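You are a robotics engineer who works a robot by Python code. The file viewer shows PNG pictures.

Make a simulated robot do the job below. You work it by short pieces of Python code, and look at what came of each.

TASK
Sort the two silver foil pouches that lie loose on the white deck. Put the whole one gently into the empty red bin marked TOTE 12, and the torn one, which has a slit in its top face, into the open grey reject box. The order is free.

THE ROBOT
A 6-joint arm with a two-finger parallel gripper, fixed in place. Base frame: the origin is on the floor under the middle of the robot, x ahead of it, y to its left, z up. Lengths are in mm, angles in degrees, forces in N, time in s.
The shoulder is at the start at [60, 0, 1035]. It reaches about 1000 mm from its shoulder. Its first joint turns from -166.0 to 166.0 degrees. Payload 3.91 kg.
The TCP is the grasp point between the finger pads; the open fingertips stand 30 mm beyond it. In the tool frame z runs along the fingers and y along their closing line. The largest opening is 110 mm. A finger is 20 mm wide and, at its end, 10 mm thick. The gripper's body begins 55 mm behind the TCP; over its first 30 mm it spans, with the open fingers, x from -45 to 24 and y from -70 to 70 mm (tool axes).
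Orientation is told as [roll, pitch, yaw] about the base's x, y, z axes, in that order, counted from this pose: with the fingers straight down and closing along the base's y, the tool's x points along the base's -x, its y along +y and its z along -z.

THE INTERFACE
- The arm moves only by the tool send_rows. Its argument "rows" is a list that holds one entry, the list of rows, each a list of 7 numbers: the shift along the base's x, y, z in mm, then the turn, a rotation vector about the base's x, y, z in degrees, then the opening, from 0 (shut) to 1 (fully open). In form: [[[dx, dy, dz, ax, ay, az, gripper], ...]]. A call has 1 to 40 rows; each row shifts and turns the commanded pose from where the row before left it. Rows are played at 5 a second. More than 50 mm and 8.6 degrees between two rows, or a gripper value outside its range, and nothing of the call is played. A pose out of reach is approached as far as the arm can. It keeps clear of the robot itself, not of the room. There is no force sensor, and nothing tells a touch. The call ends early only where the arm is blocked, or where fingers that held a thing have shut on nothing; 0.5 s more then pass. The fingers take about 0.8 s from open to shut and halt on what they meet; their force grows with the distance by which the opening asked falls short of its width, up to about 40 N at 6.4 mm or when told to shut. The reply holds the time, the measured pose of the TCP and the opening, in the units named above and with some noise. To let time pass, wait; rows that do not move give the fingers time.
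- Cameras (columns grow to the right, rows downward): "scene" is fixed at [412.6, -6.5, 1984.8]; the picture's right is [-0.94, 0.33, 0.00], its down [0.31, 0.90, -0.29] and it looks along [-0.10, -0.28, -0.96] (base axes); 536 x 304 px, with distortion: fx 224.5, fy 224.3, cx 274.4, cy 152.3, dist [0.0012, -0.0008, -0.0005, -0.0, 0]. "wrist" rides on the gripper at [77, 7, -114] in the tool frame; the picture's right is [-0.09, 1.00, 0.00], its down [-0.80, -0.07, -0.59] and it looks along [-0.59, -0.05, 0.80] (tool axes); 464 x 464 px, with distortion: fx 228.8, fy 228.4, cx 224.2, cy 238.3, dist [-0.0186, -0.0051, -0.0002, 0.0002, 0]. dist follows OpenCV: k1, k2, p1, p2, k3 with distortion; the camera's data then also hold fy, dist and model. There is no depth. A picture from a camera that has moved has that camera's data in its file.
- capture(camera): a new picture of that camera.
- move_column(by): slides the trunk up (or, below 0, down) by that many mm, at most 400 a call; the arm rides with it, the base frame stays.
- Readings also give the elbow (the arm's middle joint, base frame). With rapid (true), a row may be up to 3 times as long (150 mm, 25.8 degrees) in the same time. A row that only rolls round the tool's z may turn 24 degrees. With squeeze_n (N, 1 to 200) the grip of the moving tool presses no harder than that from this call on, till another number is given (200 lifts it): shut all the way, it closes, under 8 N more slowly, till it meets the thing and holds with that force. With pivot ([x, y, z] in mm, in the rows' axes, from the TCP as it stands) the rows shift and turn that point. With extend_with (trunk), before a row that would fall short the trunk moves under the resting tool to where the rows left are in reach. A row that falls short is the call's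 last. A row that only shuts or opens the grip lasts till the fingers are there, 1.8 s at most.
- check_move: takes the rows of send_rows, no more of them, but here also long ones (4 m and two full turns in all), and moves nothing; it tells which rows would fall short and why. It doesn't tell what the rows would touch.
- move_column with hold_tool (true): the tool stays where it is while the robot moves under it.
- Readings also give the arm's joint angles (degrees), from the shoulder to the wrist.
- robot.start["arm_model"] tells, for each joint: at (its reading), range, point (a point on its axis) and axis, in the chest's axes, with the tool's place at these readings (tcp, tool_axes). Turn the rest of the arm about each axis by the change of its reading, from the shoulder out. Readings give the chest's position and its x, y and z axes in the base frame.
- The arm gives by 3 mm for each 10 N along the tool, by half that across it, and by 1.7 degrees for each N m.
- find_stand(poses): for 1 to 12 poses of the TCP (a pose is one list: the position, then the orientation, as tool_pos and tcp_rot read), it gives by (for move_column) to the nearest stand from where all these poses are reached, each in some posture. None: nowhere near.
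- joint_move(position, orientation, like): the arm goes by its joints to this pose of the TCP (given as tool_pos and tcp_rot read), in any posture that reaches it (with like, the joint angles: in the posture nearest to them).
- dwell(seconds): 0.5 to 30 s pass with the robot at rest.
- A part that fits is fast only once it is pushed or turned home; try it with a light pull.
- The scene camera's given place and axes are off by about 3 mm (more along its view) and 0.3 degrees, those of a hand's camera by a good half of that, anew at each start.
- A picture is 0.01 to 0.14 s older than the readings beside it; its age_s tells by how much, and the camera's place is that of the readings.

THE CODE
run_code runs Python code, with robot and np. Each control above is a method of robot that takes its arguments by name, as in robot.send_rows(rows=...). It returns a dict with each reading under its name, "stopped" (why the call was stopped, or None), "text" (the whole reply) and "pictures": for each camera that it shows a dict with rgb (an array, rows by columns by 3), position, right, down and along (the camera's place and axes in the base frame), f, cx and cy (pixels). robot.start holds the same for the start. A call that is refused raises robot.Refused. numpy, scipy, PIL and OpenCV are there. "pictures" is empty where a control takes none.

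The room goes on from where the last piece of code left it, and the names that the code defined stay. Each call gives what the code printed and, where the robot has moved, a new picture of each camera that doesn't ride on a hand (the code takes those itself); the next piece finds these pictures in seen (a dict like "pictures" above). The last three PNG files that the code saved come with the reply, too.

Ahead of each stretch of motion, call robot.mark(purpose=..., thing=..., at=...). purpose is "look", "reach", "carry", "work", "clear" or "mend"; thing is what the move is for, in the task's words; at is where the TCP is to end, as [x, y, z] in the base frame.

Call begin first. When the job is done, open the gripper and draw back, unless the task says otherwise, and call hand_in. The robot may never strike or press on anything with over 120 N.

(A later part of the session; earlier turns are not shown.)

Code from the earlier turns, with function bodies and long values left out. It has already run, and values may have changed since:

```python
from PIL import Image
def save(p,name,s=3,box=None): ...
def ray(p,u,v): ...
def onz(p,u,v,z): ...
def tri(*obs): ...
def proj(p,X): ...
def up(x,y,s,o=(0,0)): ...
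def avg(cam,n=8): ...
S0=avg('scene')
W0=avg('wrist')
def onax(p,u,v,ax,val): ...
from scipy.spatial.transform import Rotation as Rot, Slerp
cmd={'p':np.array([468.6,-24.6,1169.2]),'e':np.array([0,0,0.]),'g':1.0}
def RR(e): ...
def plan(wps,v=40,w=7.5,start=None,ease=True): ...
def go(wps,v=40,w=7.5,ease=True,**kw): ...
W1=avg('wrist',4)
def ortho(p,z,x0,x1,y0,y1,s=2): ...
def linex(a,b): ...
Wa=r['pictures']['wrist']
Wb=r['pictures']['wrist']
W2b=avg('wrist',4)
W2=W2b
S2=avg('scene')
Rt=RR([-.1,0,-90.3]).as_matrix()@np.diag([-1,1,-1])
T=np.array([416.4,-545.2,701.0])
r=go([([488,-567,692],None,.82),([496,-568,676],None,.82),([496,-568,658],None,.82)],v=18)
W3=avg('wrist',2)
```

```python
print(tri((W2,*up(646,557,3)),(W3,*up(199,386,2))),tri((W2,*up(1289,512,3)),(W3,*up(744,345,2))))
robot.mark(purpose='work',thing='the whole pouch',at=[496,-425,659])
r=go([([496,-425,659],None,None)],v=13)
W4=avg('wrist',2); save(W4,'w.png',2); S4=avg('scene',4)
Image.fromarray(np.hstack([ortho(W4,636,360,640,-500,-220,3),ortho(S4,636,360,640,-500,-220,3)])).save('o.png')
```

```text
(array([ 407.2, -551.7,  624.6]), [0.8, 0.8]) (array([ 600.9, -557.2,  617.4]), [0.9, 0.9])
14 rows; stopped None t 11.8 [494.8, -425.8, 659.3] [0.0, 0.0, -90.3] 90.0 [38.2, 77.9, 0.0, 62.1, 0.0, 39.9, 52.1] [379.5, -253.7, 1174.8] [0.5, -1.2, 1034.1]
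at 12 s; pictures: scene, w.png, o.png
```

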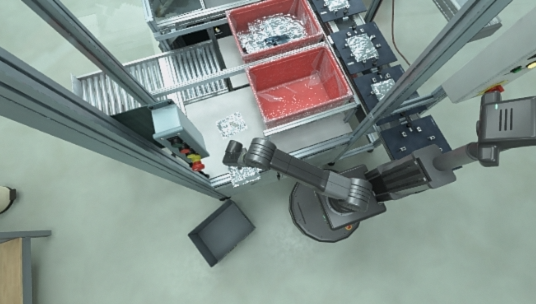

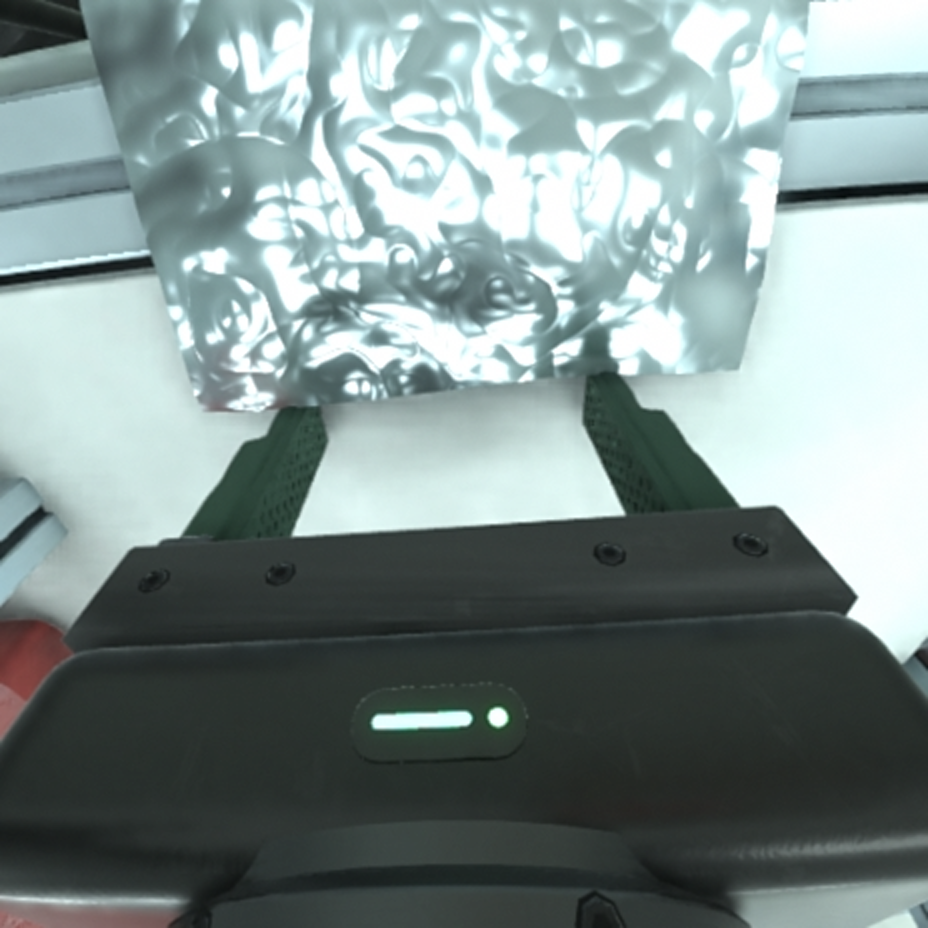

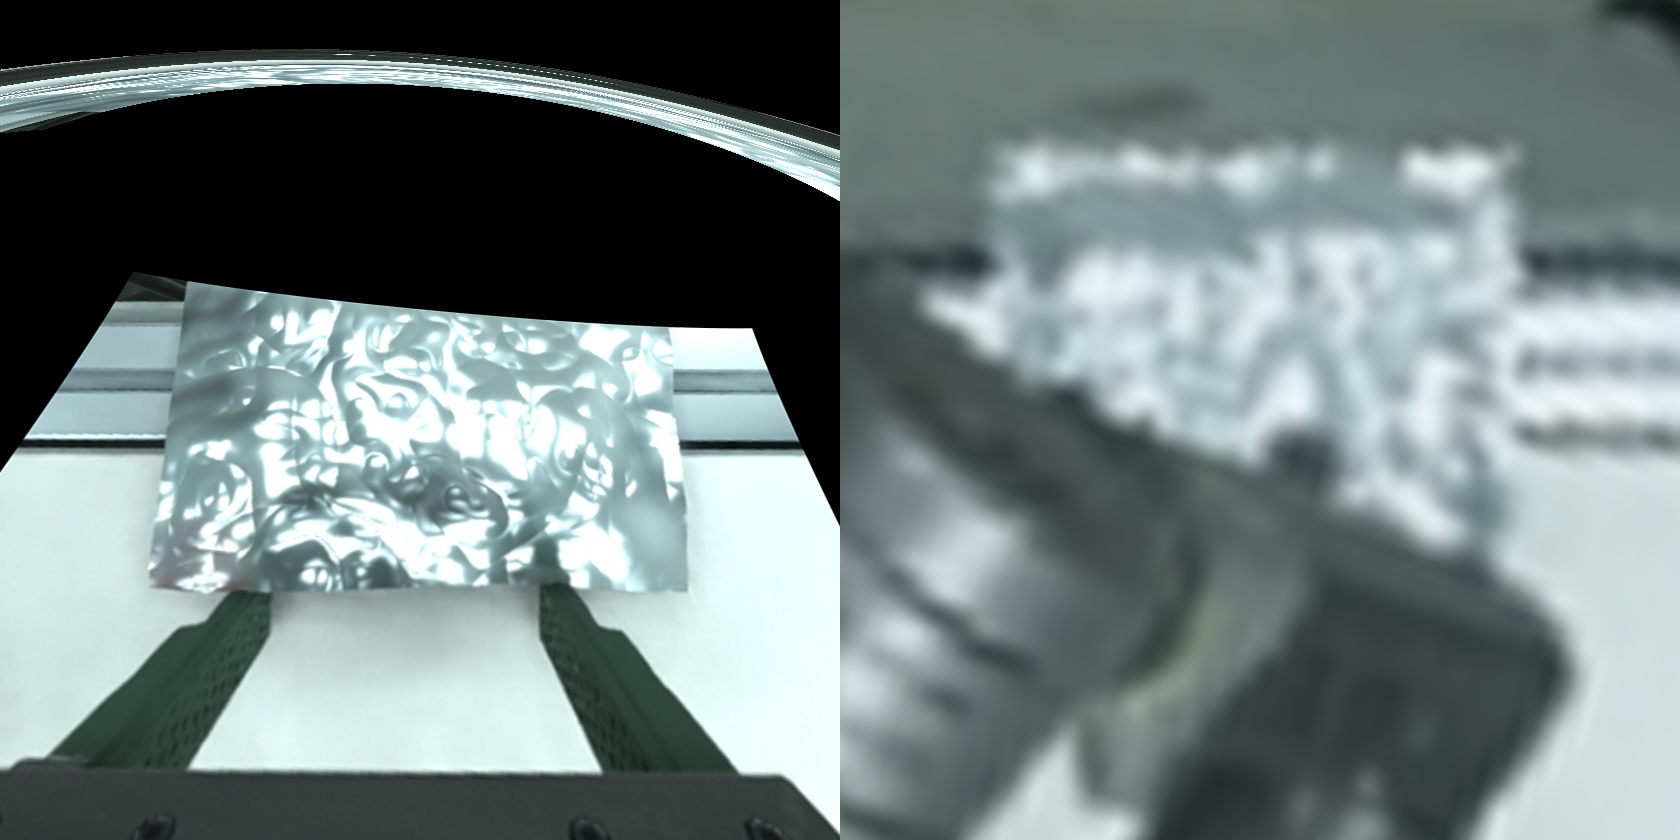

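```python
from scipy.optimize import least_squares
AM=robot.start['arm_model']; IDX=[0,1,3,4,5,6]; D=np.diag([-1.,1,-1])
def fk(q,cz=1034):
    R=np.eye(3);t=np.array([1.6,-.6,cz]);P=[];A=[]
    for i in range(7):
        p=np.array(AM['point'][i]);a=np.array(AM['axis'][i])
        P.append(R@p+t);A.append(R@a)
        Ri=Rot.from_rotvec(a*np.radians(q[i]-AM['at'][i])).as_matrix()
        t=t+R@(p-Ri@p);R=R@Ri
    return R@np.array(AM['tcp'])+t,R@np.array(AM['tool_axes']).T,np.array(P),np.array(A)
def ik(p,R,q0,cz=1034):
    Rt=R.as_matrix()@D
    def f(x):
        q=np.zeros(7);q[IDX]=x;a,b,_,_=fk(q,cz)
        return np.r_[a-p,300*Rot.from_matrix(b@Rt.T).as_rotvec()]
    s=least_squares(f,np.array(q0)[IDX],method='lm');q=np.zeros(7);q[IDX]=s.x
    return q,np.linalg.norm(s.fun)
def sim(wps,q0,start=None,cz=1034,v=40,w=7.5,every=2,extra=None):
    c=start or cmd
    rows,E=plan(wps,v,w,start=c);p=np.array(c['p'],float);R=RR(c['e']);q=np.array(q0,float)
    for i,r in enumerate(rows):
        p=p+r[:3];R=Rot.from_rotvec(r[3:6],degrees=True)*R
        qn,e=ik(p,R,q,cz);dq=np.abs(qn-q).max();q=qn
        if i%every==0 or i==len(rows)-1: print(i,p.round(),q[IDX].round(),'dq',round(dq),'err',round(e,1),'wrist',fk(q,cz)[2][5].round(),extra(q,cz) if extra else '')
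    return q,{'p':E[:3],'e':E[3:6],'g':E[6]}
np.set_printoptions(suppress=True,linewidth=200)
q0=r['joint angles']
print('opt2');qa,ca=sim([([496,-429,690],[0,0,-90],None),([496,-370,730],[-30,0,-60],None),([496,-270,705],[-65,0,-22],None),([498,-225,634],[-90,0,0],.7)],q0)
print('opt1');qb,cb=sim([([496,-429,690],[0,0,-90],None),([496,-370,730],[30,0,-120],None),([496,-270,705],[65,0,-158],None),([498,-225,634],[90,0,-180],.7)],q0)
```

```text
opt2
0 [ 496. -427.  673.] [38. 77. 62. -0. 41. 52.] dq 1 err 0.0 wrist [ 496. -427.  878.] 
2 [ 496. -426.  702.] [38. 74. 63. -1. 44. 52.] dq 2 err 0.0 wrist [ 501. -426.  907.] 
4 [ 496. -411.  719.] [35. 73. 63. -9. 51. 52.] dq 4 err 0.0 wrist [ 531. -404.  921.] 
6 [ 496. -388.  728.] [ 30.  73.  65. -20.  57.  52.] dq 6 err 0.0 wrist [ 566. -360.  918.] 
8 [ 496. -366.  730.] [ 25.  74.  68. -30.  60.  54.] dq 5 err 0.0 wrist [ 588. -309.  904.] 
10 [ 496. -342.  727.] [ 21.  75.  72. -40.  61.  57.] dq 5 err 0.0 wrist [ 596. -255.  884.] 
12 [ 496. -316.  722.] [ 16.  77.  77. -51.  62.  63.] dq 5 err 0.0 wrist [ 594. -196.  857.] 
14 [ 496. -290.  714.] [ 12.  79.  81. -62.  65.  70.] dq 5 err 0.0 wrist [ 582. -140.  825.] 
16 [ 496. -268.  704.] [  8.  83.  84. -72.  69.  77.] dq 5 err 0.0 wrist [563. -93. 787.] 
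18 [ 496. -249.  683.] [  5.  89.  85. -81.  76.  84.] dq 4 err 0.0 wrist [539. -55. 735.] 
20 [ 497. -233.  652.] [  3.  97.  82. -89.  85.  89.] dq 5 err 0.0 wrist [512. -29. 671.] 
22 [ 498. -225.  634.] [  3. 102.  79. -93.  90.  91.] dq 2 err 0.0 wrist [498. -20. 634.] 
opt1
0 [ 496. -427.  673.] [38. 77. 62. -0. 41. 52.] dq 1 err 0.0 wrist [ 496. -427.  878.] 
2 [ 496. -426.  702.] [39. 73. 65.  1. 41. 52.] dq 2 err 0.0 wrist [ 490. -426.  907.] 
4 [ 496. -411.  719.] [39. 69. 72.  9. 31. 53.] dq 6 err 0.0 wrist [ 461. -404.  921.] 
6 [ 496. -388.  728.] [38. 65. 80. 24. 15. 51.] dq 9 err 0.0 wrist [ 426. -360.  918.] 
8 [ 496. -366.  730.] [40. 64. 84. 77.  4.  6.] dq 37 err 0.0 wrist [ 404. -309.  904.] 
10 [ 496. -342.  727.] [ 46.  67.  97. 173.  25. -87.] dq 20 err 0.0 wrist [ 396. -255.  884.] 
12 [ 496. -316.  722.] [ 40.  71. 104. 192.  44. -91.] dq 9 err 0.0 wrist [ 398. -196.  857.] 
14 [ 496. -290.  714.] [ 31.  76. 106. 209.  59. -89.] dq 8 err 0.0 wrist [ 410. -140.  825.] 
16 [ 496. -268.  704.] [ 21.  82. 104. 226.  70. -85.] dq 9 err 0.0 wrist [429. -93. 787.] 
18 [ 496. -249.  683.] [ 12.  89.  98. 244.  78. -84.] dq 9 err 0.0 wrist [454. -55. 735.] 
20 [ 497. -233.  652.] [  5.  97.  87. 260.  86. -86.] dq 8 err 0.0 wrist [483. -29. 671.] 
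22 [ 498. -225.  634.] [  3. 102.  79. 267.  90. -89.] dq 3 err 0.0 wrist [498. -20. 634.]
at 12 s; pictures: none, as the robot has not moved
```

```python
def E(phi,psi,az=0): return (Rot.from_euler('z',az,degrees=True)*Rot.from_euler('x',-phi,degrees=True)*Rot.from_euler('z',psi,degrees=True)).as_euler('xyz',degrees=True)
def lowtip(q,cz,h=52):
    p,R,_,_=fk(q,cz);C=np.array([p+R@np.array([a,b,30]) for a in(-10,10) for b in(-h,h)]);return C[C[:,2].argmin()].round()
wp=[([496,-430,690],E(0,-90),None),([496,-385,728],E(22,-70),.75),([497,-320,730],E(46,-46),.68),([498,-255,703],E(70,-20),.6),([499,-225,634],E(90,0),.6)]
q,c=sim(wp,q0,extra=lowtip)
print(robot.check_move(rows=[plan(wp)[0]])['text'])
```

```text
0 [ 496. -428.  673.] [38. 77. 62. -0. 41. 52.] dq 1 err 0.0 wrist [ 496. -428.  878.] [ 548. -438.  643.]
2 [ 496. -426.  705.] [37. 73. 66. -3. 41. 53.] dq 3 err 0.0 wrist [ 498. -417.  910.] [ 547. -415.  674.]
4 [ 496. -404.  723.] [ 33.  69.  78. -26.  29.  68.] dq 14 err 0.0 wrist [ 500. -356.  922.] [ 544. -392.  688.]
6 [ 496. -381.  728.] [ 31.  68.  90. -64.  22.  97.] dq 18 err 0.0 wrist [ 495. -299.  916.] [ 541. -366.  689.]
8 [ 496. -357.  729.] [ 30.  68.  95. -90.  28. 115.] dq 11 err 0.0 wrist [ 496. -248.  903.] [ 535. -343.  685.]
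10 [ 497. -332.  730.] [  26.   70.   98. -101.   38.  121.] dq 5 err 0.0 wrist [ 497. -195.  883.] [ 530. -321.  680.]
12 [ 497. -307.  729.] [  21.   72.   99. -104.   47.  120.] dq 5 err 0.0 wrist [ 497. -151.  861.] [ 524. -301.  675.]
14 [ 498. -282.  720.] [  16.   76.   99. -103.   57.  116.] dq 5 err 0.0 wrist [ 497. -108.  829.] [ 516. -282.  663.]
16 [ 498. -260.  707.] [  11.   82.   97. -100.   67.  111.] dq 5 err 0.0 wrist [497. -71. 786.] [ 508. -268.  648.]
18 [ 498. -244.  688.] [  7.  89.  92. -96.  77. 105.] dq 5 err 0.0 wrist [500. -44. 736.] [ 501. -260.  629.]
20 [ 499. -230.  655.] [  4.  97.  84. -94.  86.  97.] dq 4 err 0.0 wrist [499. -26. 671.] [ 493. -256.  600.]
22 [ 499. -225.  634.] [  3. 102.  79. -93.  90.  91.] dq 2 err 0.0 wrist [499. -20. 634.] [ 489. -255.  582.]
every row is in reach
at 12 s; pictures: scene
```

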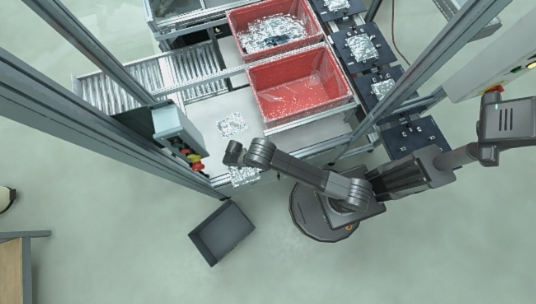

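```python
wp=[([496,-430,690],E(0,-90),None),([496,-385,728],E(22,-95,30),.75),([497,-320,730],E(46,-60,20),.68),([498,-255,703],E(70,-27,9),.6),([499,-225,634],E(90,0),.6)]
q,c=sim(wp,q0,extra=lowtip)
robot.mark(purpose='reach',thing='the whole pouch',at=[499,-289,634])
r=go(wp)
W5=avg('wrist',3); save(W5,'w.png',3); S5=avg('scene',4)
Image.fromarray(ortho(S5,630,360,640,-500,-220,3)).save('o.png')
```

```text
0 [ 496. -428.  673.] [38. 77. 62. -0. 41. 52.] dq 1 err 0.0 wrist [ 496. -428.  878.] [ 548. -438.  643.]
2 [ 496. -427.  704.] [38. 73. 66. -2. 40. 52.] dq 3 err 0.0 wrist [ 495. -420.  909.] [ 444. -419.  673.]
4 [ 496. -409.  721.] [ 35.  69.  77. -16.  26.  57.] dq 9 err 0.0 wrist [ 483. -370.  922.] [ 445. -415.  688.]
6 [ 496. -386.  728.] [ 39.  66.  94. -91.   8. 116.] dq 56 err 0.0 wrist [ 459. -321.  919.] [ 450. -409.  695.]
8 [ 496. -365.  729.] [  42.   66.   97. -139.   14.  151.] dq 12 err 0.0 wrist [ 447. -279.  908.] [ 541. -342.  696.]
10 [ 497. -342.  730.] [  37.   68.  101. -141.   29.  148.] dq 8 err 0.0 wrist [ 445. -225.  890.] [ 537. -321.  689.]
12 [ 497. -318.  730.] [  31.   70.  104. -136.   41.  143.] dq 5 err 0.0 wrist [ 447. -179.  871.] [ 533. -303.  684.]
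14 [ 497. -294.  725.] [  25.   73.  105. -130.   52.  135.] dq 5 err 0.0 wrist [ 451. -137.  848.] [ 527. -284.  673.]
16 [ 498. -271.  715.] [  18.   78.  103. -122.   63.  127.] dq 6 err 0.0 wrist [457. -95. 811.] [ 520. -270.  658.]
18 [ 498. -253.  701.] [  12.   84.   99. -111.   72.  119.] dq 6 err 0.0 wrist [470. -61. 768.] [ 513. -263.  643.]
20 [ 498. -240.  681.] [   7.   91.   92. -100.   80.  109.] dq 5 err 0.0 wrist [488. -39. 719.] [ 505. -259.  623.]
22 [ 499. -229.  651.] [  4.  98.  84. -94.  87.  98.] dq 6 err 0.0 wrist [498. -24. 664.] [ 495. -256.  597.]
24 [ 499. -225.  634.] [  3. 102.  79. -93.  90.  91.] dq 2 err 0.0 wrist [499. -20. 634.] [ 489. -255.  582.]
Traceback (most recent call last):
  File "code16", line 4, in <module>
    r=go(wp)
  File "code5", line 28, in go
    assert 'every row is in reach' in t,t
           ^^^^^^^^^^^^^^^^^^^^^^^^^^^^
AssertionError: would fall short: row 7 (row 7: the arm can't take that pose from this posture; short by 3.0 mm and 2.0 degrees; another posture of the arm reaches the last pose; with extend_with the robot looks for a place from which the rows are in reach)
at 12 s; pictures: scene
```

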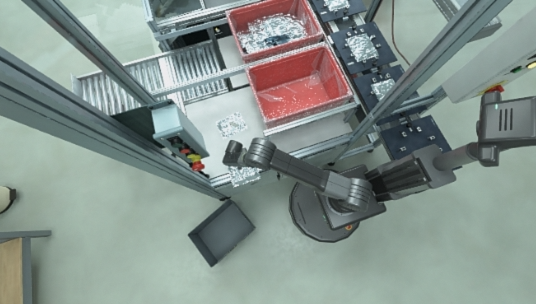

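```python
wp=[([496,-430,690],E(0,-90),None),([496,-385,728],E(22,-40,-28),.75),([497,-320,730],E(46,-27,-18),.68),([498,-255,703],E(70,-12,-8),.6),([499,-225,634],E(90,0),.6)]
q,c=sim(wp,q0,extra=lowtip)
print(robot.check_move(rows=[plan(wp)[0]])['text'])
```

```text
0 [ 496. -428.  673.] [38. 77. 62. -0. 41. 52.] dq 1 err 0.0 wrist [ 496. -428.  878.] [ 548. -438.  643.]
2 [ 496. -426.  705.] [38. 73. 65. -3. 42. 53.] dq 3 err 0.0 wrist [ 501. -420.  910.] [ 547. -415.  673.]
4 [ 496. -406.  722.] [ 33.  71.  72. -20.  39.  61.] dq 10 err 0.0 wrist [ 520. -369.  922.] [ 540. -392.  683.]
6 [ 496. -383.  728.] [ 28.  70.  79. -40.  38.  72.] dq 9 err 0.0 wrist [ 533. -312.  917.] [ 533. -367.  682.]
8 [ 496. -358.  729.] [ 24.  70.  85. -56.  40.  82.] dq 8 err 0.0 wrist [ 541. -259.  903.] [ 525. -344.  678.]
10 [ 497. -332.  730.] [ 20.  71.  89. -70.  45.  91.] dq 6 err 0.0 wrist [ 543. -204.  883.] [ 518. -321.  674.]
12 [ 497. -306.  728.] [ 16.  74.  92. -79.  52.  96.] dq 4 err 0.0 wrist [ 541. -153.  858.] [ 511. -300.  669.]
14 [ 498. -279.  719.] [ 12.  78.  92. -84.  61.  97.] dq 4 err 0.0 wrist [ 535. -105.  821.] [ 504. -280.  658.]
16 [ 498. -256.  703.] [  8.  84.  91. -88.  70.  97.] dq 5 err 0.0 wrist [525. -65. 775.] [ 498. -265.  643.]
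18 [ 498. -238.  677.] [  5.  92.  87. -90.  80.  95.] dq 5 err 0.0 wrist [514. -37. 713.] [ 493. -258.  619.]
20 [ 499. -227.  642.] [  3. 100.  81. -92.  88.  92.] dq 4 err 0.0 wrist [502. -22. 648.] [ 490. -255.  589.]
21 [ 499. -225.  634.] [  3. 102.  79. -93.  90.  91.] dq 2 err 0.0 wrist [499. -20. 634.] [ 489. -255.  582.]
every row is in reach
at 12 s; pictures: scene
```

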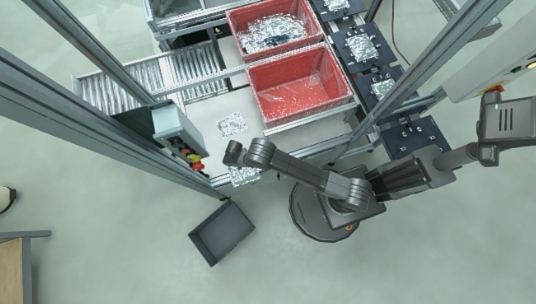

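```python
robot.mark(purpose='reach',thing='the whole pouch',at=[499,-289,634])
r=go(wp)
W5=avg('wrist',3); save(W5,'w.png',3); S5=avg('scene',4)
Image.fromarray(ortho(S5,630,360,640,-500,-220,3)).save('o.png')
```

```text
22 rows; stopped None t 17.2 [499.0, -224.8, 635.0] [-89.9, 0.2, -0.2] 65.1 [3.0, 101.8, 0.0, 79.4, -92.8, 90.1, 91.1] [491.2, -22.4, 997.7] [1.7, -0.8, 1034.2]
at 17 s; pictures: scene, w.png, o.png
```

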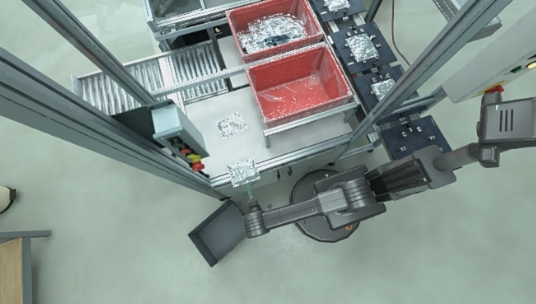

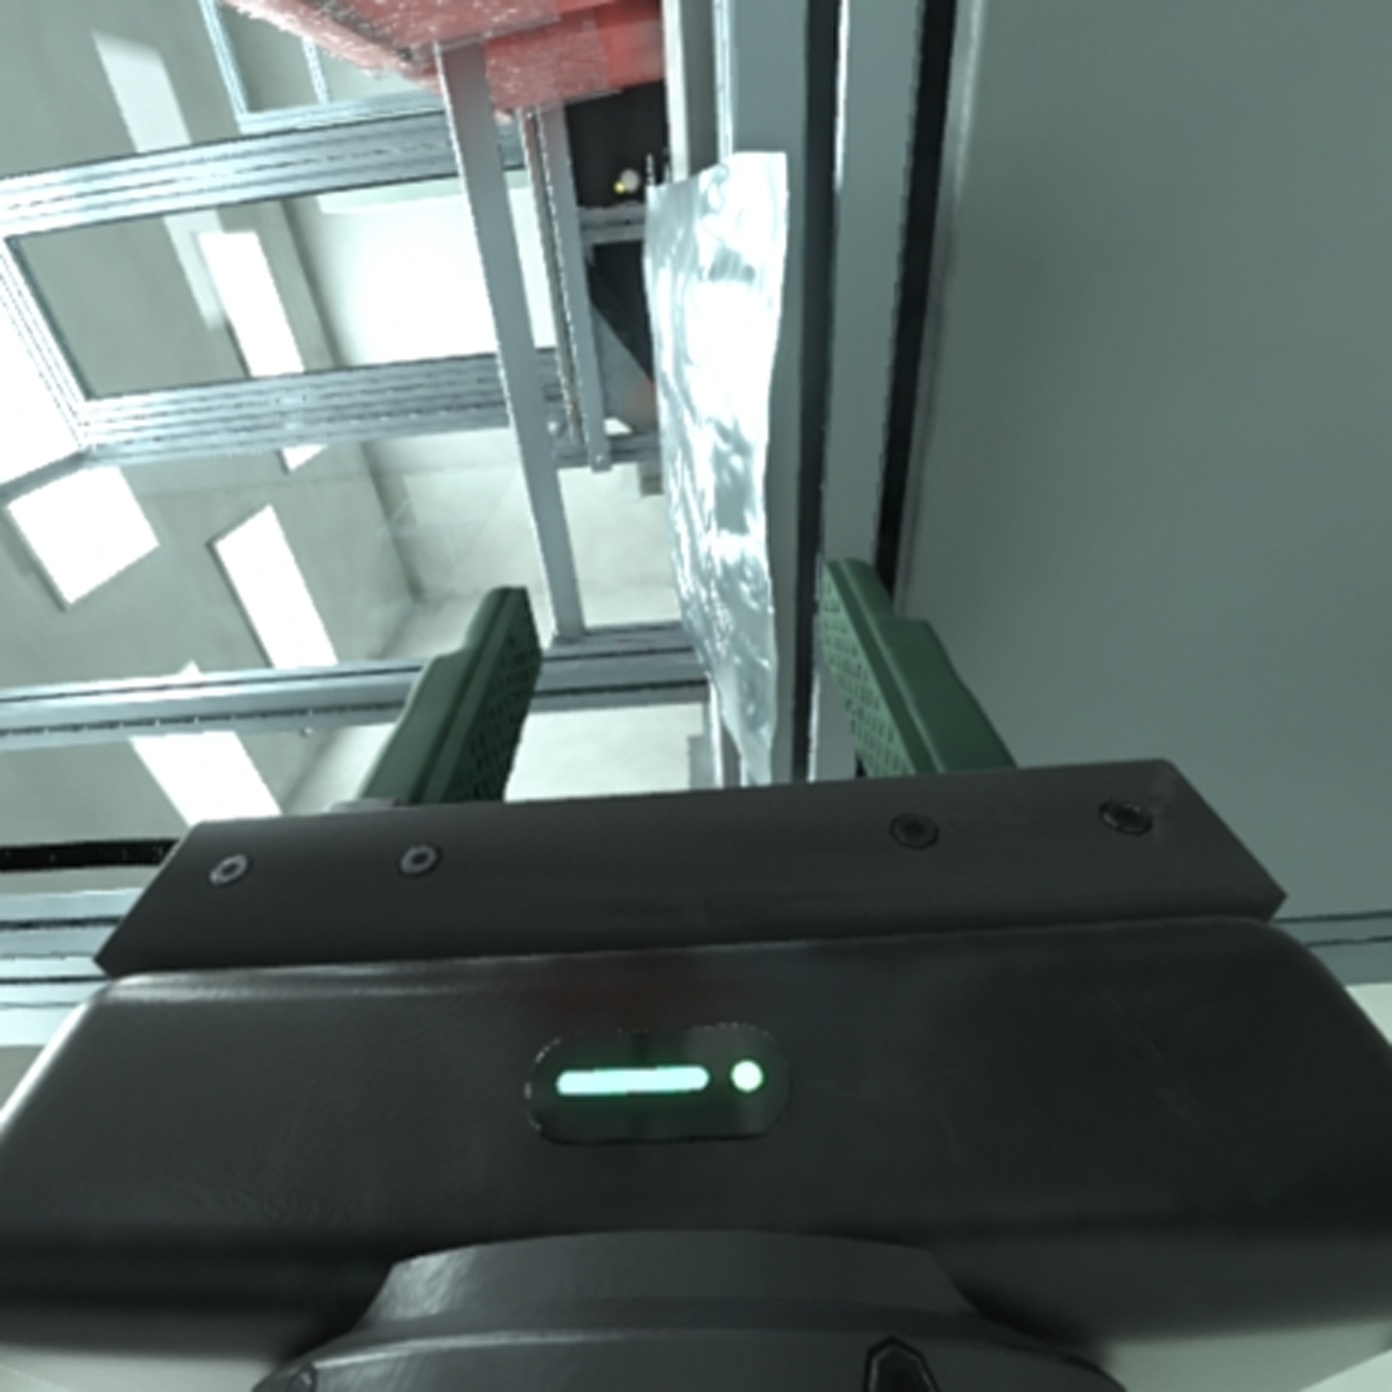

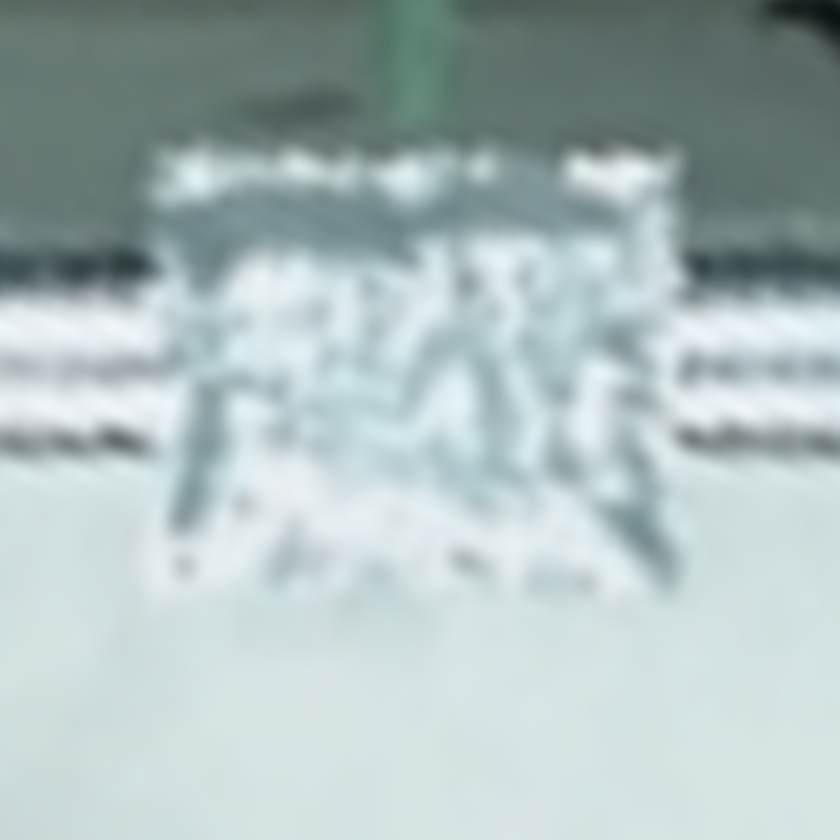

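```python
for w in [(786,153),(768,400),(776,660),(770,780)]: print('front',onax(W5,*up(*w,3),1,-277))
print('back corner',onax(W5,*up(650,187,3),1,-417))
for w in [(644,260),(660,450),(680,620)]: print('top',onax(W5,*up(*w,3),1,-370))
for n,w,y in [('rail top front',(729,60),-325),('slot',(823,60),-325),('rail bottom',(921,60),-325),('door top',(955,60),-310),('rail back',(714,60),-370),('deck front',(683,60),-371),('deck far',(665,60),-900)]: print(n,onax(W5,*up(*w,3),1,y))
print('slot y', linex((W5,*up(729,60,3)),(W4,*up(40,95,2))))
save(W5,'w.png',10,(190,0,340,100))
```

```text
front [ 413. -277.  607.]
front [ 457. -277.  610.]
front [ 526. -277.  608.]
front [ 572. -277.  610.]
back corner [ 412. -417.  636.]
top [ 432. -370.  639.]
top [ 491. -370.  639.]
top [ 561. -370.  638.]
rail top front [ 392. -325.  613.]
slot [ 394. -325.  592.]
rail bottom [ 396. -325.  569.]
door top [ 398. -310.  566.]
rail back [ 386. -370.  614.]
deck front [ 385. -371.  623.]
deck far [ 310. -900.  627.]
slot y [ 392.4 -325.2  613.3]
at 17 s; pictures: w.png
```

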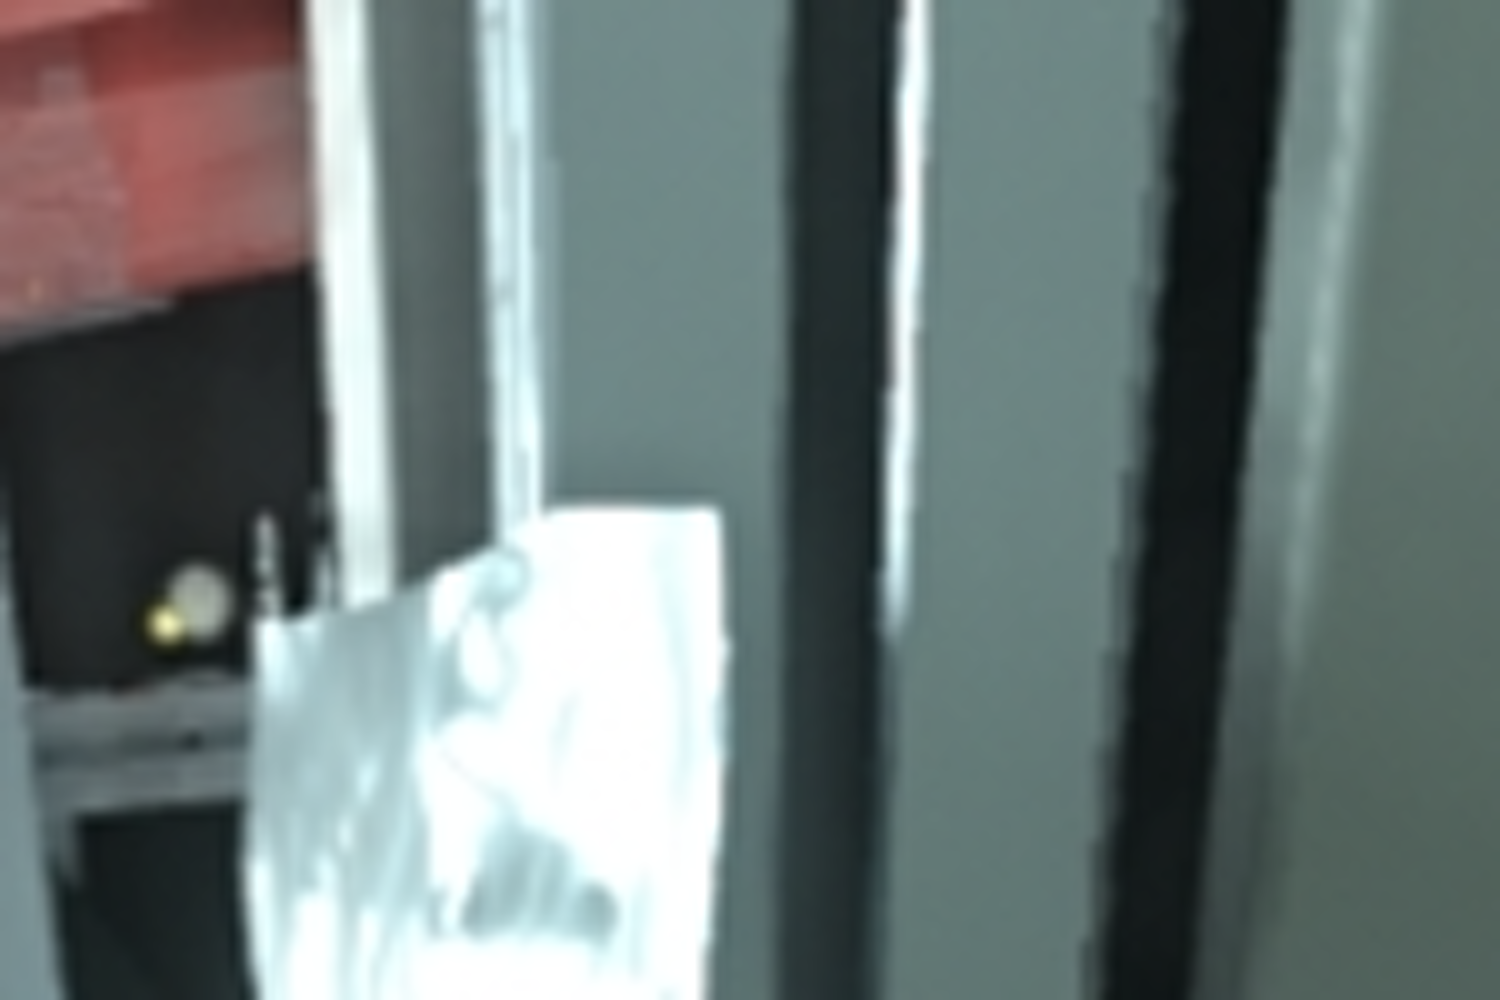

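```python
robot.mark(purpose='reach',thing='the whole pouch',at=[499,-289,632])
rows,Ee=plan([([499,-245,624],None,None),([499,-289,623],None,None)],v=16)
rows+=[[0,0,4,0,0,0,.45],[0,0,5,0,0,0,.3],[0,0,0,0,0,0,0],[0,0,0,0,0,0,0]]
r=robot.send_rows(rows=[rows],squeeze_n=25); print(r['text'])
cmd['p']=np.array([499,-289,632.]);cmd['g']=0
W6=avg('wrist',2); save(W6,'w.png',3)
```

```text
t: 22.0
tool_pos: [498.4, -289.3, 633.4]
tcp_rot: [-89.8, 0.0, 0.2]
opening: 1.8
joint angles: [12.9, 102.0, 0.0, 78.0, -103.0, 89.8, 90.1]
elbow: [479.8, -96.2, 993.2]
joints allow a turn about the tool's z of: [80.0, -260.0]
trunk travel left (down, up): [-450.0, 90.0]
chest position: [1.6, -1.1, 1034.2]
chest axes: [[1.0, 0.0, -0.0016], [0.0, 1.0, 0.0006], [0.0016, -0.0006, 1.0]]
at 22 s; pictures: scene, w.png
```

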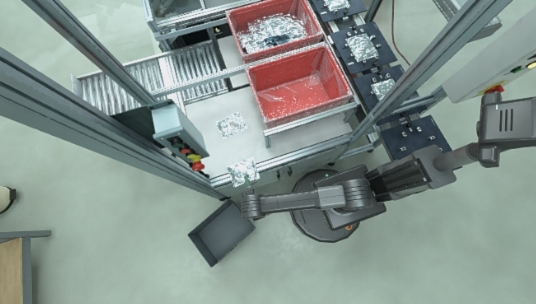

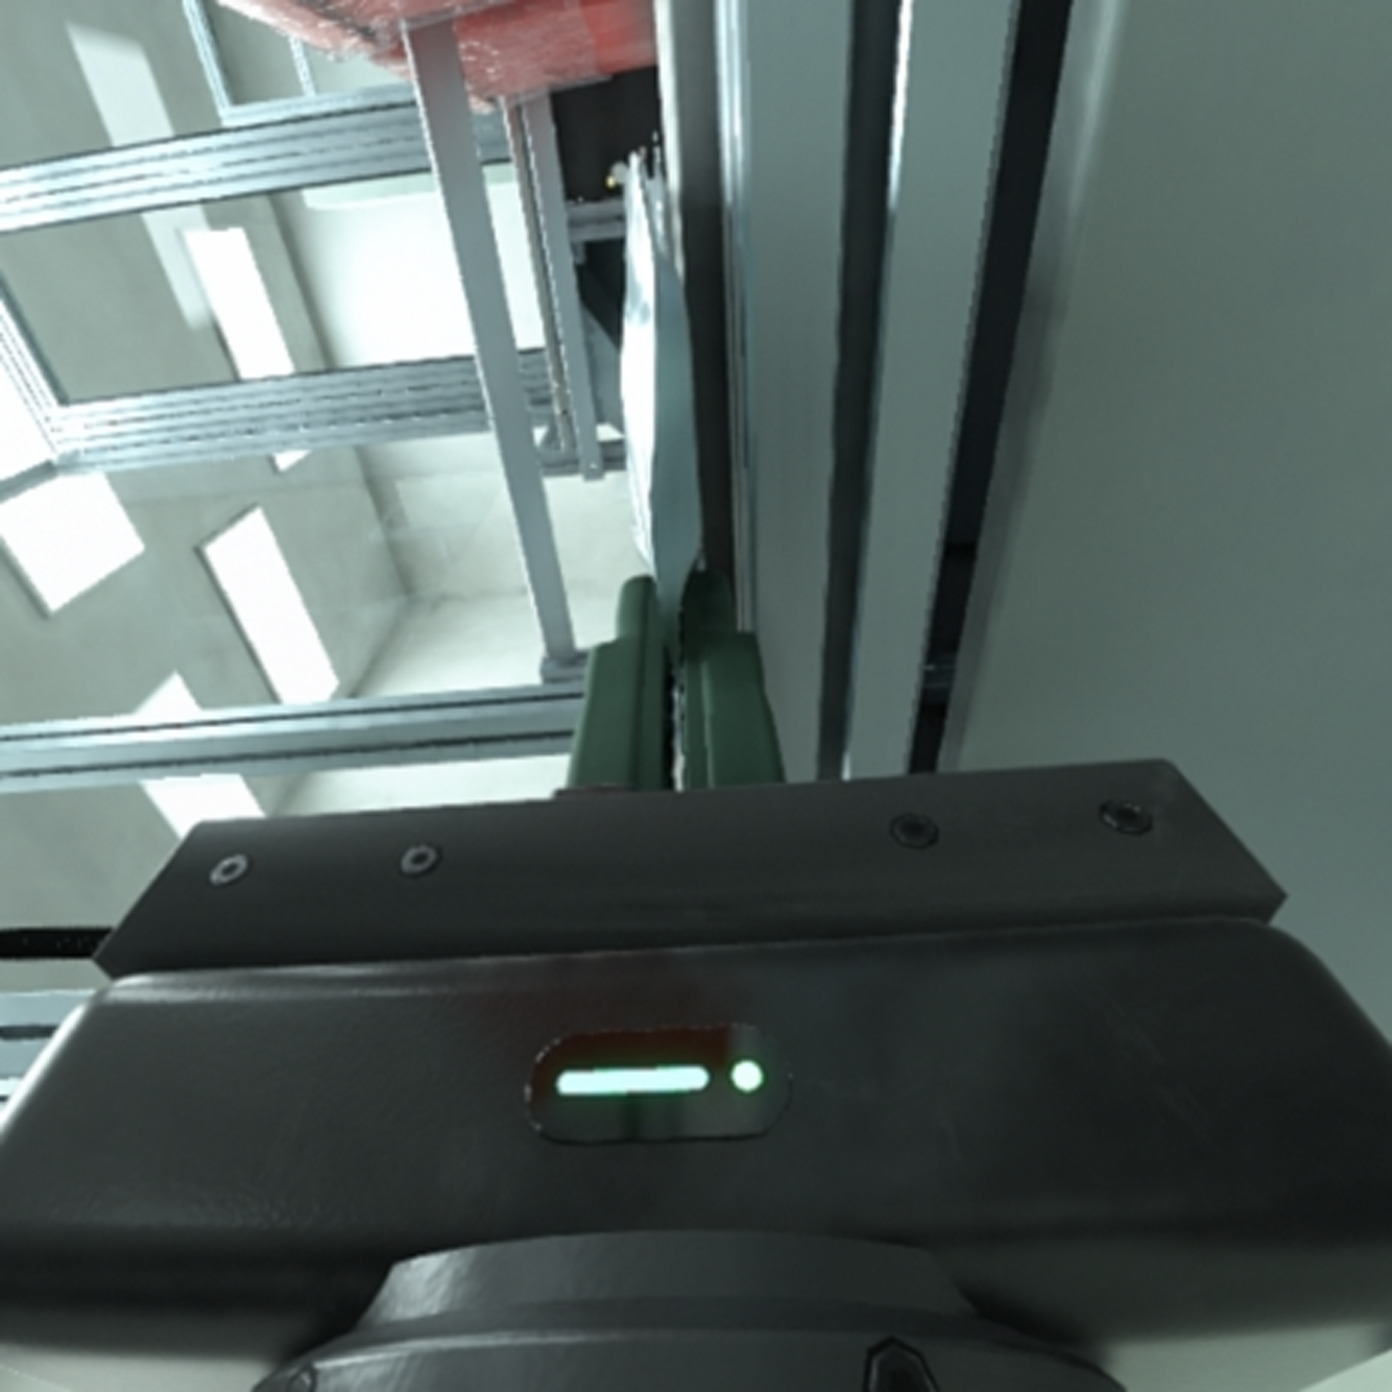

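```python
S6=avg('scene',6); W6=avg('wrist',4)
Image.fromarray(np.hstack([ortho(S5,630,360,640,-500,-220,3),ortho(S6,630,360,640,-500,-220,3)])).save('o.png')
g=(255*(W6['rgb']/255.)**.6).astype(np.uint8)
save(g,'w.png',12,(180,165,270,270)); save(g,'w2.png',10,(170,30,270,170))
print(onax(W6,*up(634,152,3),0,412))
```

```text
[ 412. -316.  631.]
at 22 s; pictures: o.png, w.png, w2.png
```

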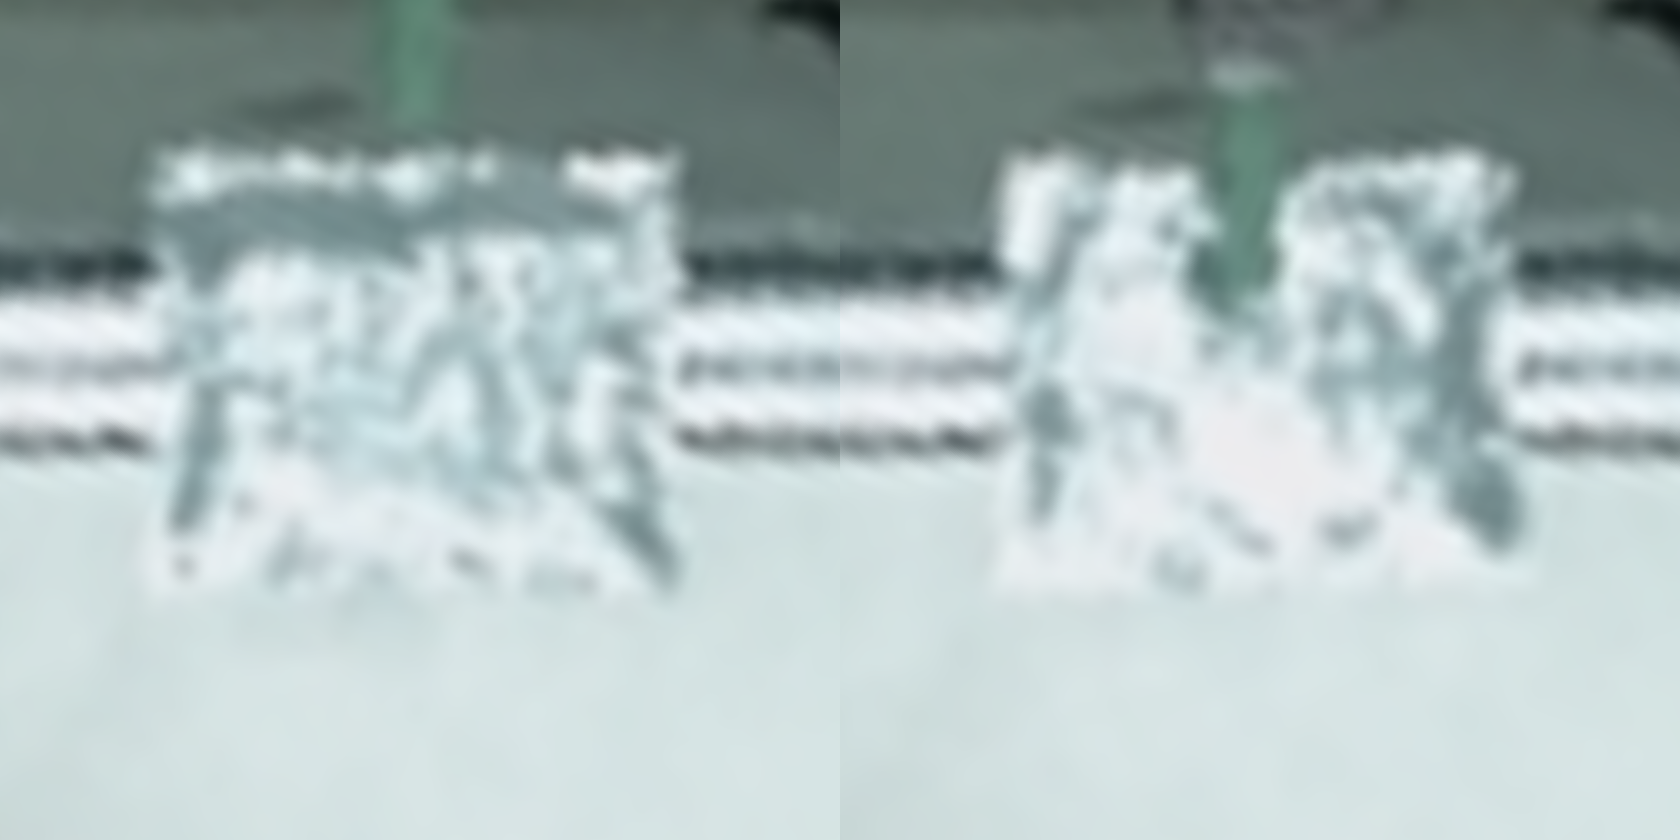

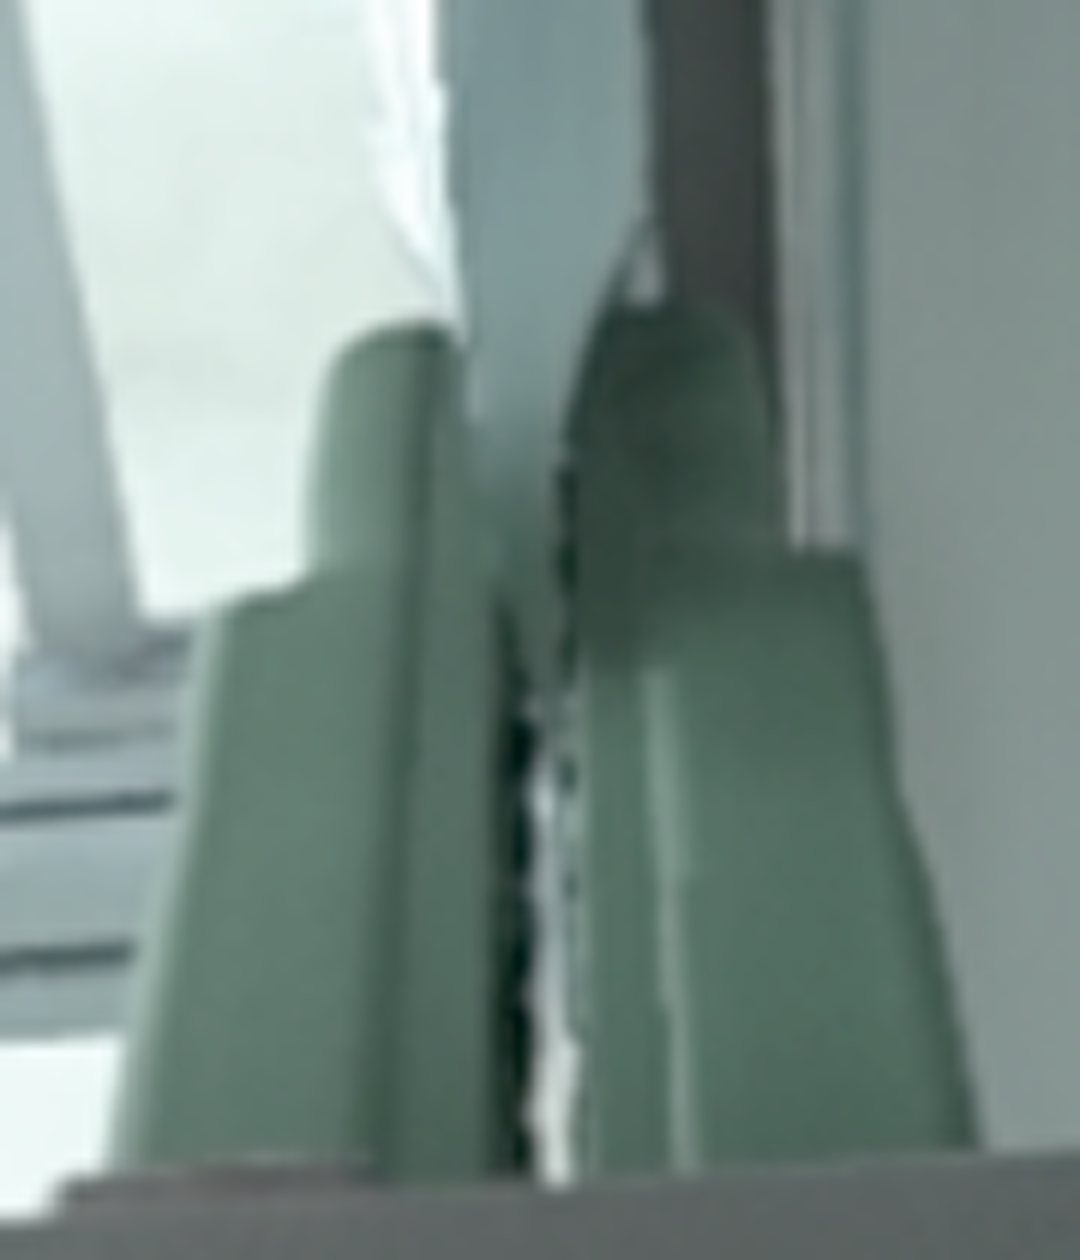

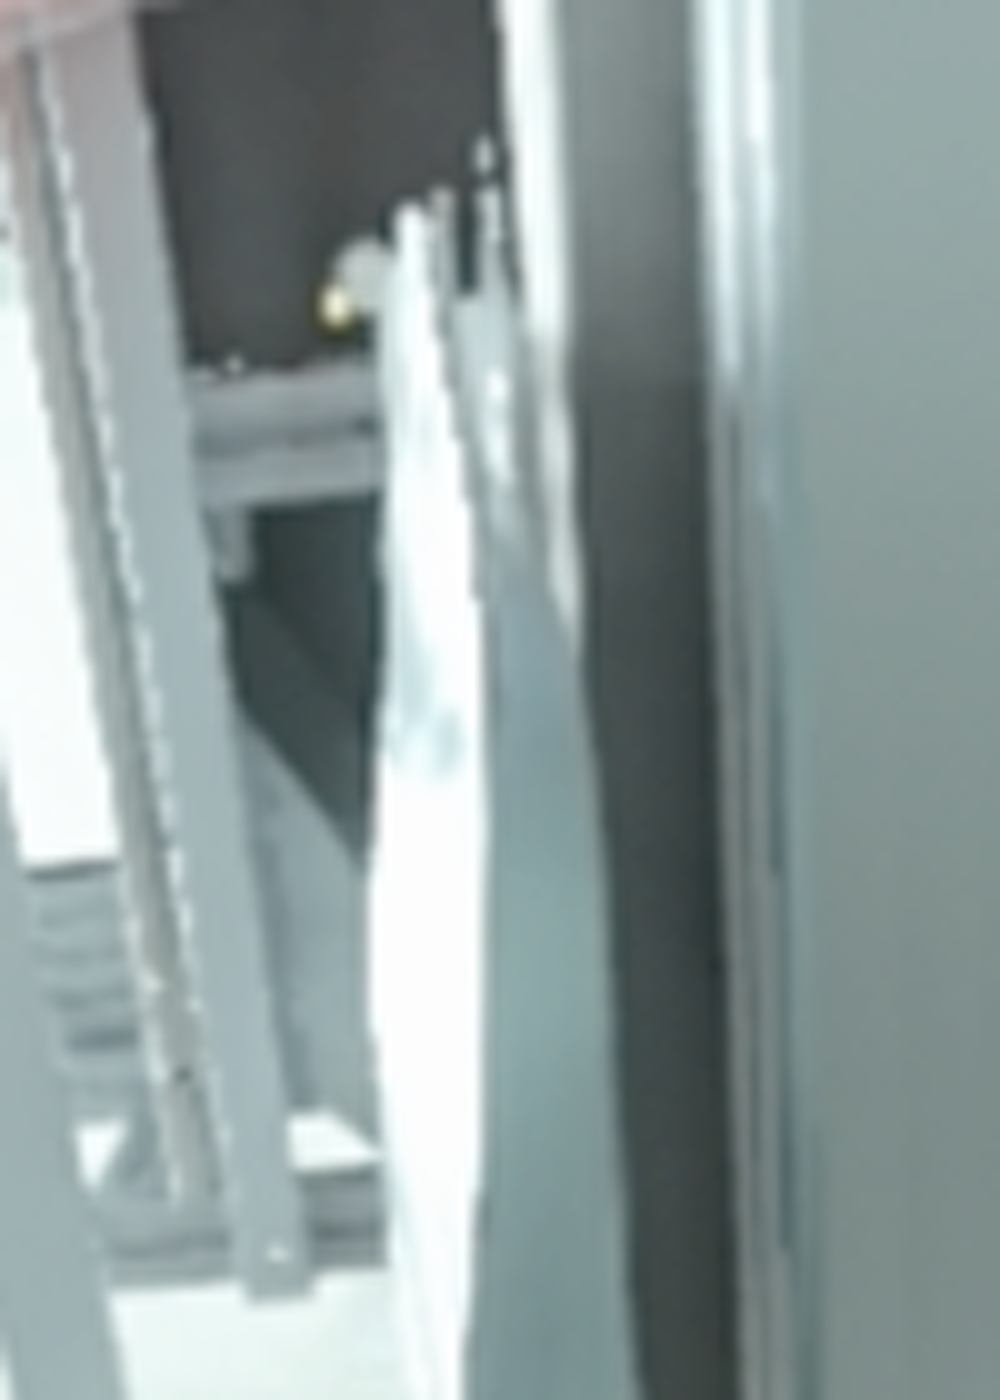

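```python
def boxd(X,lo,hi): return np.linalg.norm(np.maximum(np.maximum(np.array(lo)-X,X-np.array(hi)),0),axis=-1)
OB={'rimF':([-235,-530,623],[295,-505,873]),'rimR':([268,-890,623],[295,-505,873]),'rail':([-250,-475,815],[317,-442,851]),'btn':([560,-440,1080],[720,-270,1450]),'post':([700,-372,0],[760,-320,2200]),'deck':([-230,-900,0],[750,-310,623])}
def clr(q,cz):
    p,R,P,A=fk(q,cz)
    arm=np.vstack([np.linspace(P[1],P[3],12),np.linspace(P[3],P[4],5),np.linspace(P[4]-A[4]*60,P[5],12),np.linspace(P[5],p-R[:,2]*100,4),np.linspace(P[5]+A[5]*55,P[5]+A[5]*40-A[4]*130,4)])
    pou=np.array([p+R@np.array([a,0,b]) for a in(-88,0,88) for b in(-12,60,128)]+[p+R@np.array([a,0,30])-[0,0,90] for a in(-88,0,88)])
    a=min((round(boxd(arm,*v).min()),k) for k,v in OB.items());b=min((round(boxd(pou,*v).min()),k) for k,v in OB.items())
    return a,b
q0=r['joint angles']
for cz in (1034,):
  for phi,y,z in [(50,-660,700),(50,-690,700),(50,-660,665),(45,-660,665),(45,-640,665),(40,-660,665),(60,-650,665)]:
    q,e=ik(np.array([-10,y,z]),RR(E(phi,0,-90)),[80,80,0,40,-60,60,30],cz);print(phi,y,z,q.round(),round(e),clr(q,cz))
wp=[([497,-292,720],E(88,0,0),None),([450,-370,900],E(72,0,-15),None),([300,-540,1010],E(58,0,-48),None),([80,-650,985],E(50,0,-80),None),([10,-660,890],E(48,0,-90),None)]
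q,c=sim(wp,q0,extra=clr)
print(robot.check_move(rows=[plan(wp)[0]])['text'])
```

```text
50 -660 700 [ 79.  87.   0.  52. -55.  67.  46.] 0 ((41, 'rimF'), (0, 'deck'))
50 -690 700 [ 80.  91.   0.  43. -53.  70.  41.] 0 ((48, 'rimF'), (0, 'deck'))
50 -660 665 [ 79.  92.   0.  49. -55.  66.  47.] 0 ((19, 'rimF'), (0, 'deck'))
45 -660 665 [ 80.  90.   0.  50. -52.  62.  44.] 0 ((26, 'rimF'), (0, 'deck'))
45 -640 665 [ 80.  88.   0.  56. -53.  60.  48.] 0 ((23, 'rimF'), (0, 'deck'))
40 -660 665 [ 81.  88.   0.  51. -48.  59.  42.] 0 ((35, 'rimF'), (0, 'deck'))
60 -650 665 [ 78.  95.   0.  48. -62.  73.  52.] 0 ((8, 'rimF'), (0, 'deck'))
0 [ 499. -289.  646.] [  13.  100.   80. -103.   90.   90.] dq 2 err 0.0 wrist [499. -84. 647.] ((123, 'deck'), (0, 'deck'))
2 [ 497. -292.  713.] [  13.   91.   89. -103.   88.   90.] dq 6 err 0.0 wrist [497. -87. 719.] ((150, 'deck'), (0, 'deck'))
4 [ 488. -308.  790.] [  15.   78.   98. -102.   83.   86.] dq 7 err 0.0 wrist [ 498. -105.  813.] ((192, 'btn'), (74, 'deck'))
6 [ 467. -344.  863.] [ 19.  65. 102. -96.  74.  77.] dq 6 err 0.0 wrist [ 501. -148.  912.] ((184, 'btn'), (42, 'rail'))
8 [ 440. -384.  916.] [ 24.  57. 101. -88.  69.  66.] dq 5 err 0.0 wrist [ 499. -200.  985.] ((129, 'btn'), (22, 'rail'))
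10 [ 400. -438.  963.] [ 31.  51.  97. -79.  67.  55.] dq 6 err 0.0 wrist [ 486. -272. 1048.] ((81, 'btn'), (23, 'rail'))
12 [ 349. -496.  998.] [ 39.  48.  90. -70.  68.  44.] dq 5 err 0.0 wrist [ 460. -356. 1097.] ((100, 'btn'), (43, 'rail'))
14 [ 293. -545. 1010.] [ 47.  49.  83. -64.  71.  38.] dq 4 err 0.0 wrist [ 424. -433. 1120.] ((136, 'btn'), (31, 'rimR'))
16 [ 223. -589. 1007.] [ 55.  51.  77. -59.  72.  35.] dq 4 err 0.0 wrist [ 368. -506. 1125.] ((186, 'btn'), (26, 'rimF'))
18 [ 147. -627.  998.] [ 64.  54.  70. -54.  74.  32.] dq 4 err 0.0 wrist [ 300. -574. 1125.] ((193, 'rimR'), (28, 'rimF'))
20 [  81. -650.  985.] [ 71.  58.  64. -51.  77.  30.] dq 3 err 0.0 wrist [ 236. -622. 1117.] ((206, 'rimF'), (37, 'rimF'))
22 [  32. -658.  933.] [ 75.  63.  61. -49.  76.  33.] dq 3 err 0.0 wrist [ 185. -650. 1068.] ((170, 'rimR'), (42, 'rimF'))
24 [  10. -660.  890.] [ 78.  68.  59. -49.  74.  36.] dq 1 err 0.0 wrist [ 162. -660. 1027.] ((143, 'rimR'), (42, 'rimF'))
every row is in reach
at 22 s; pictures: scene
```

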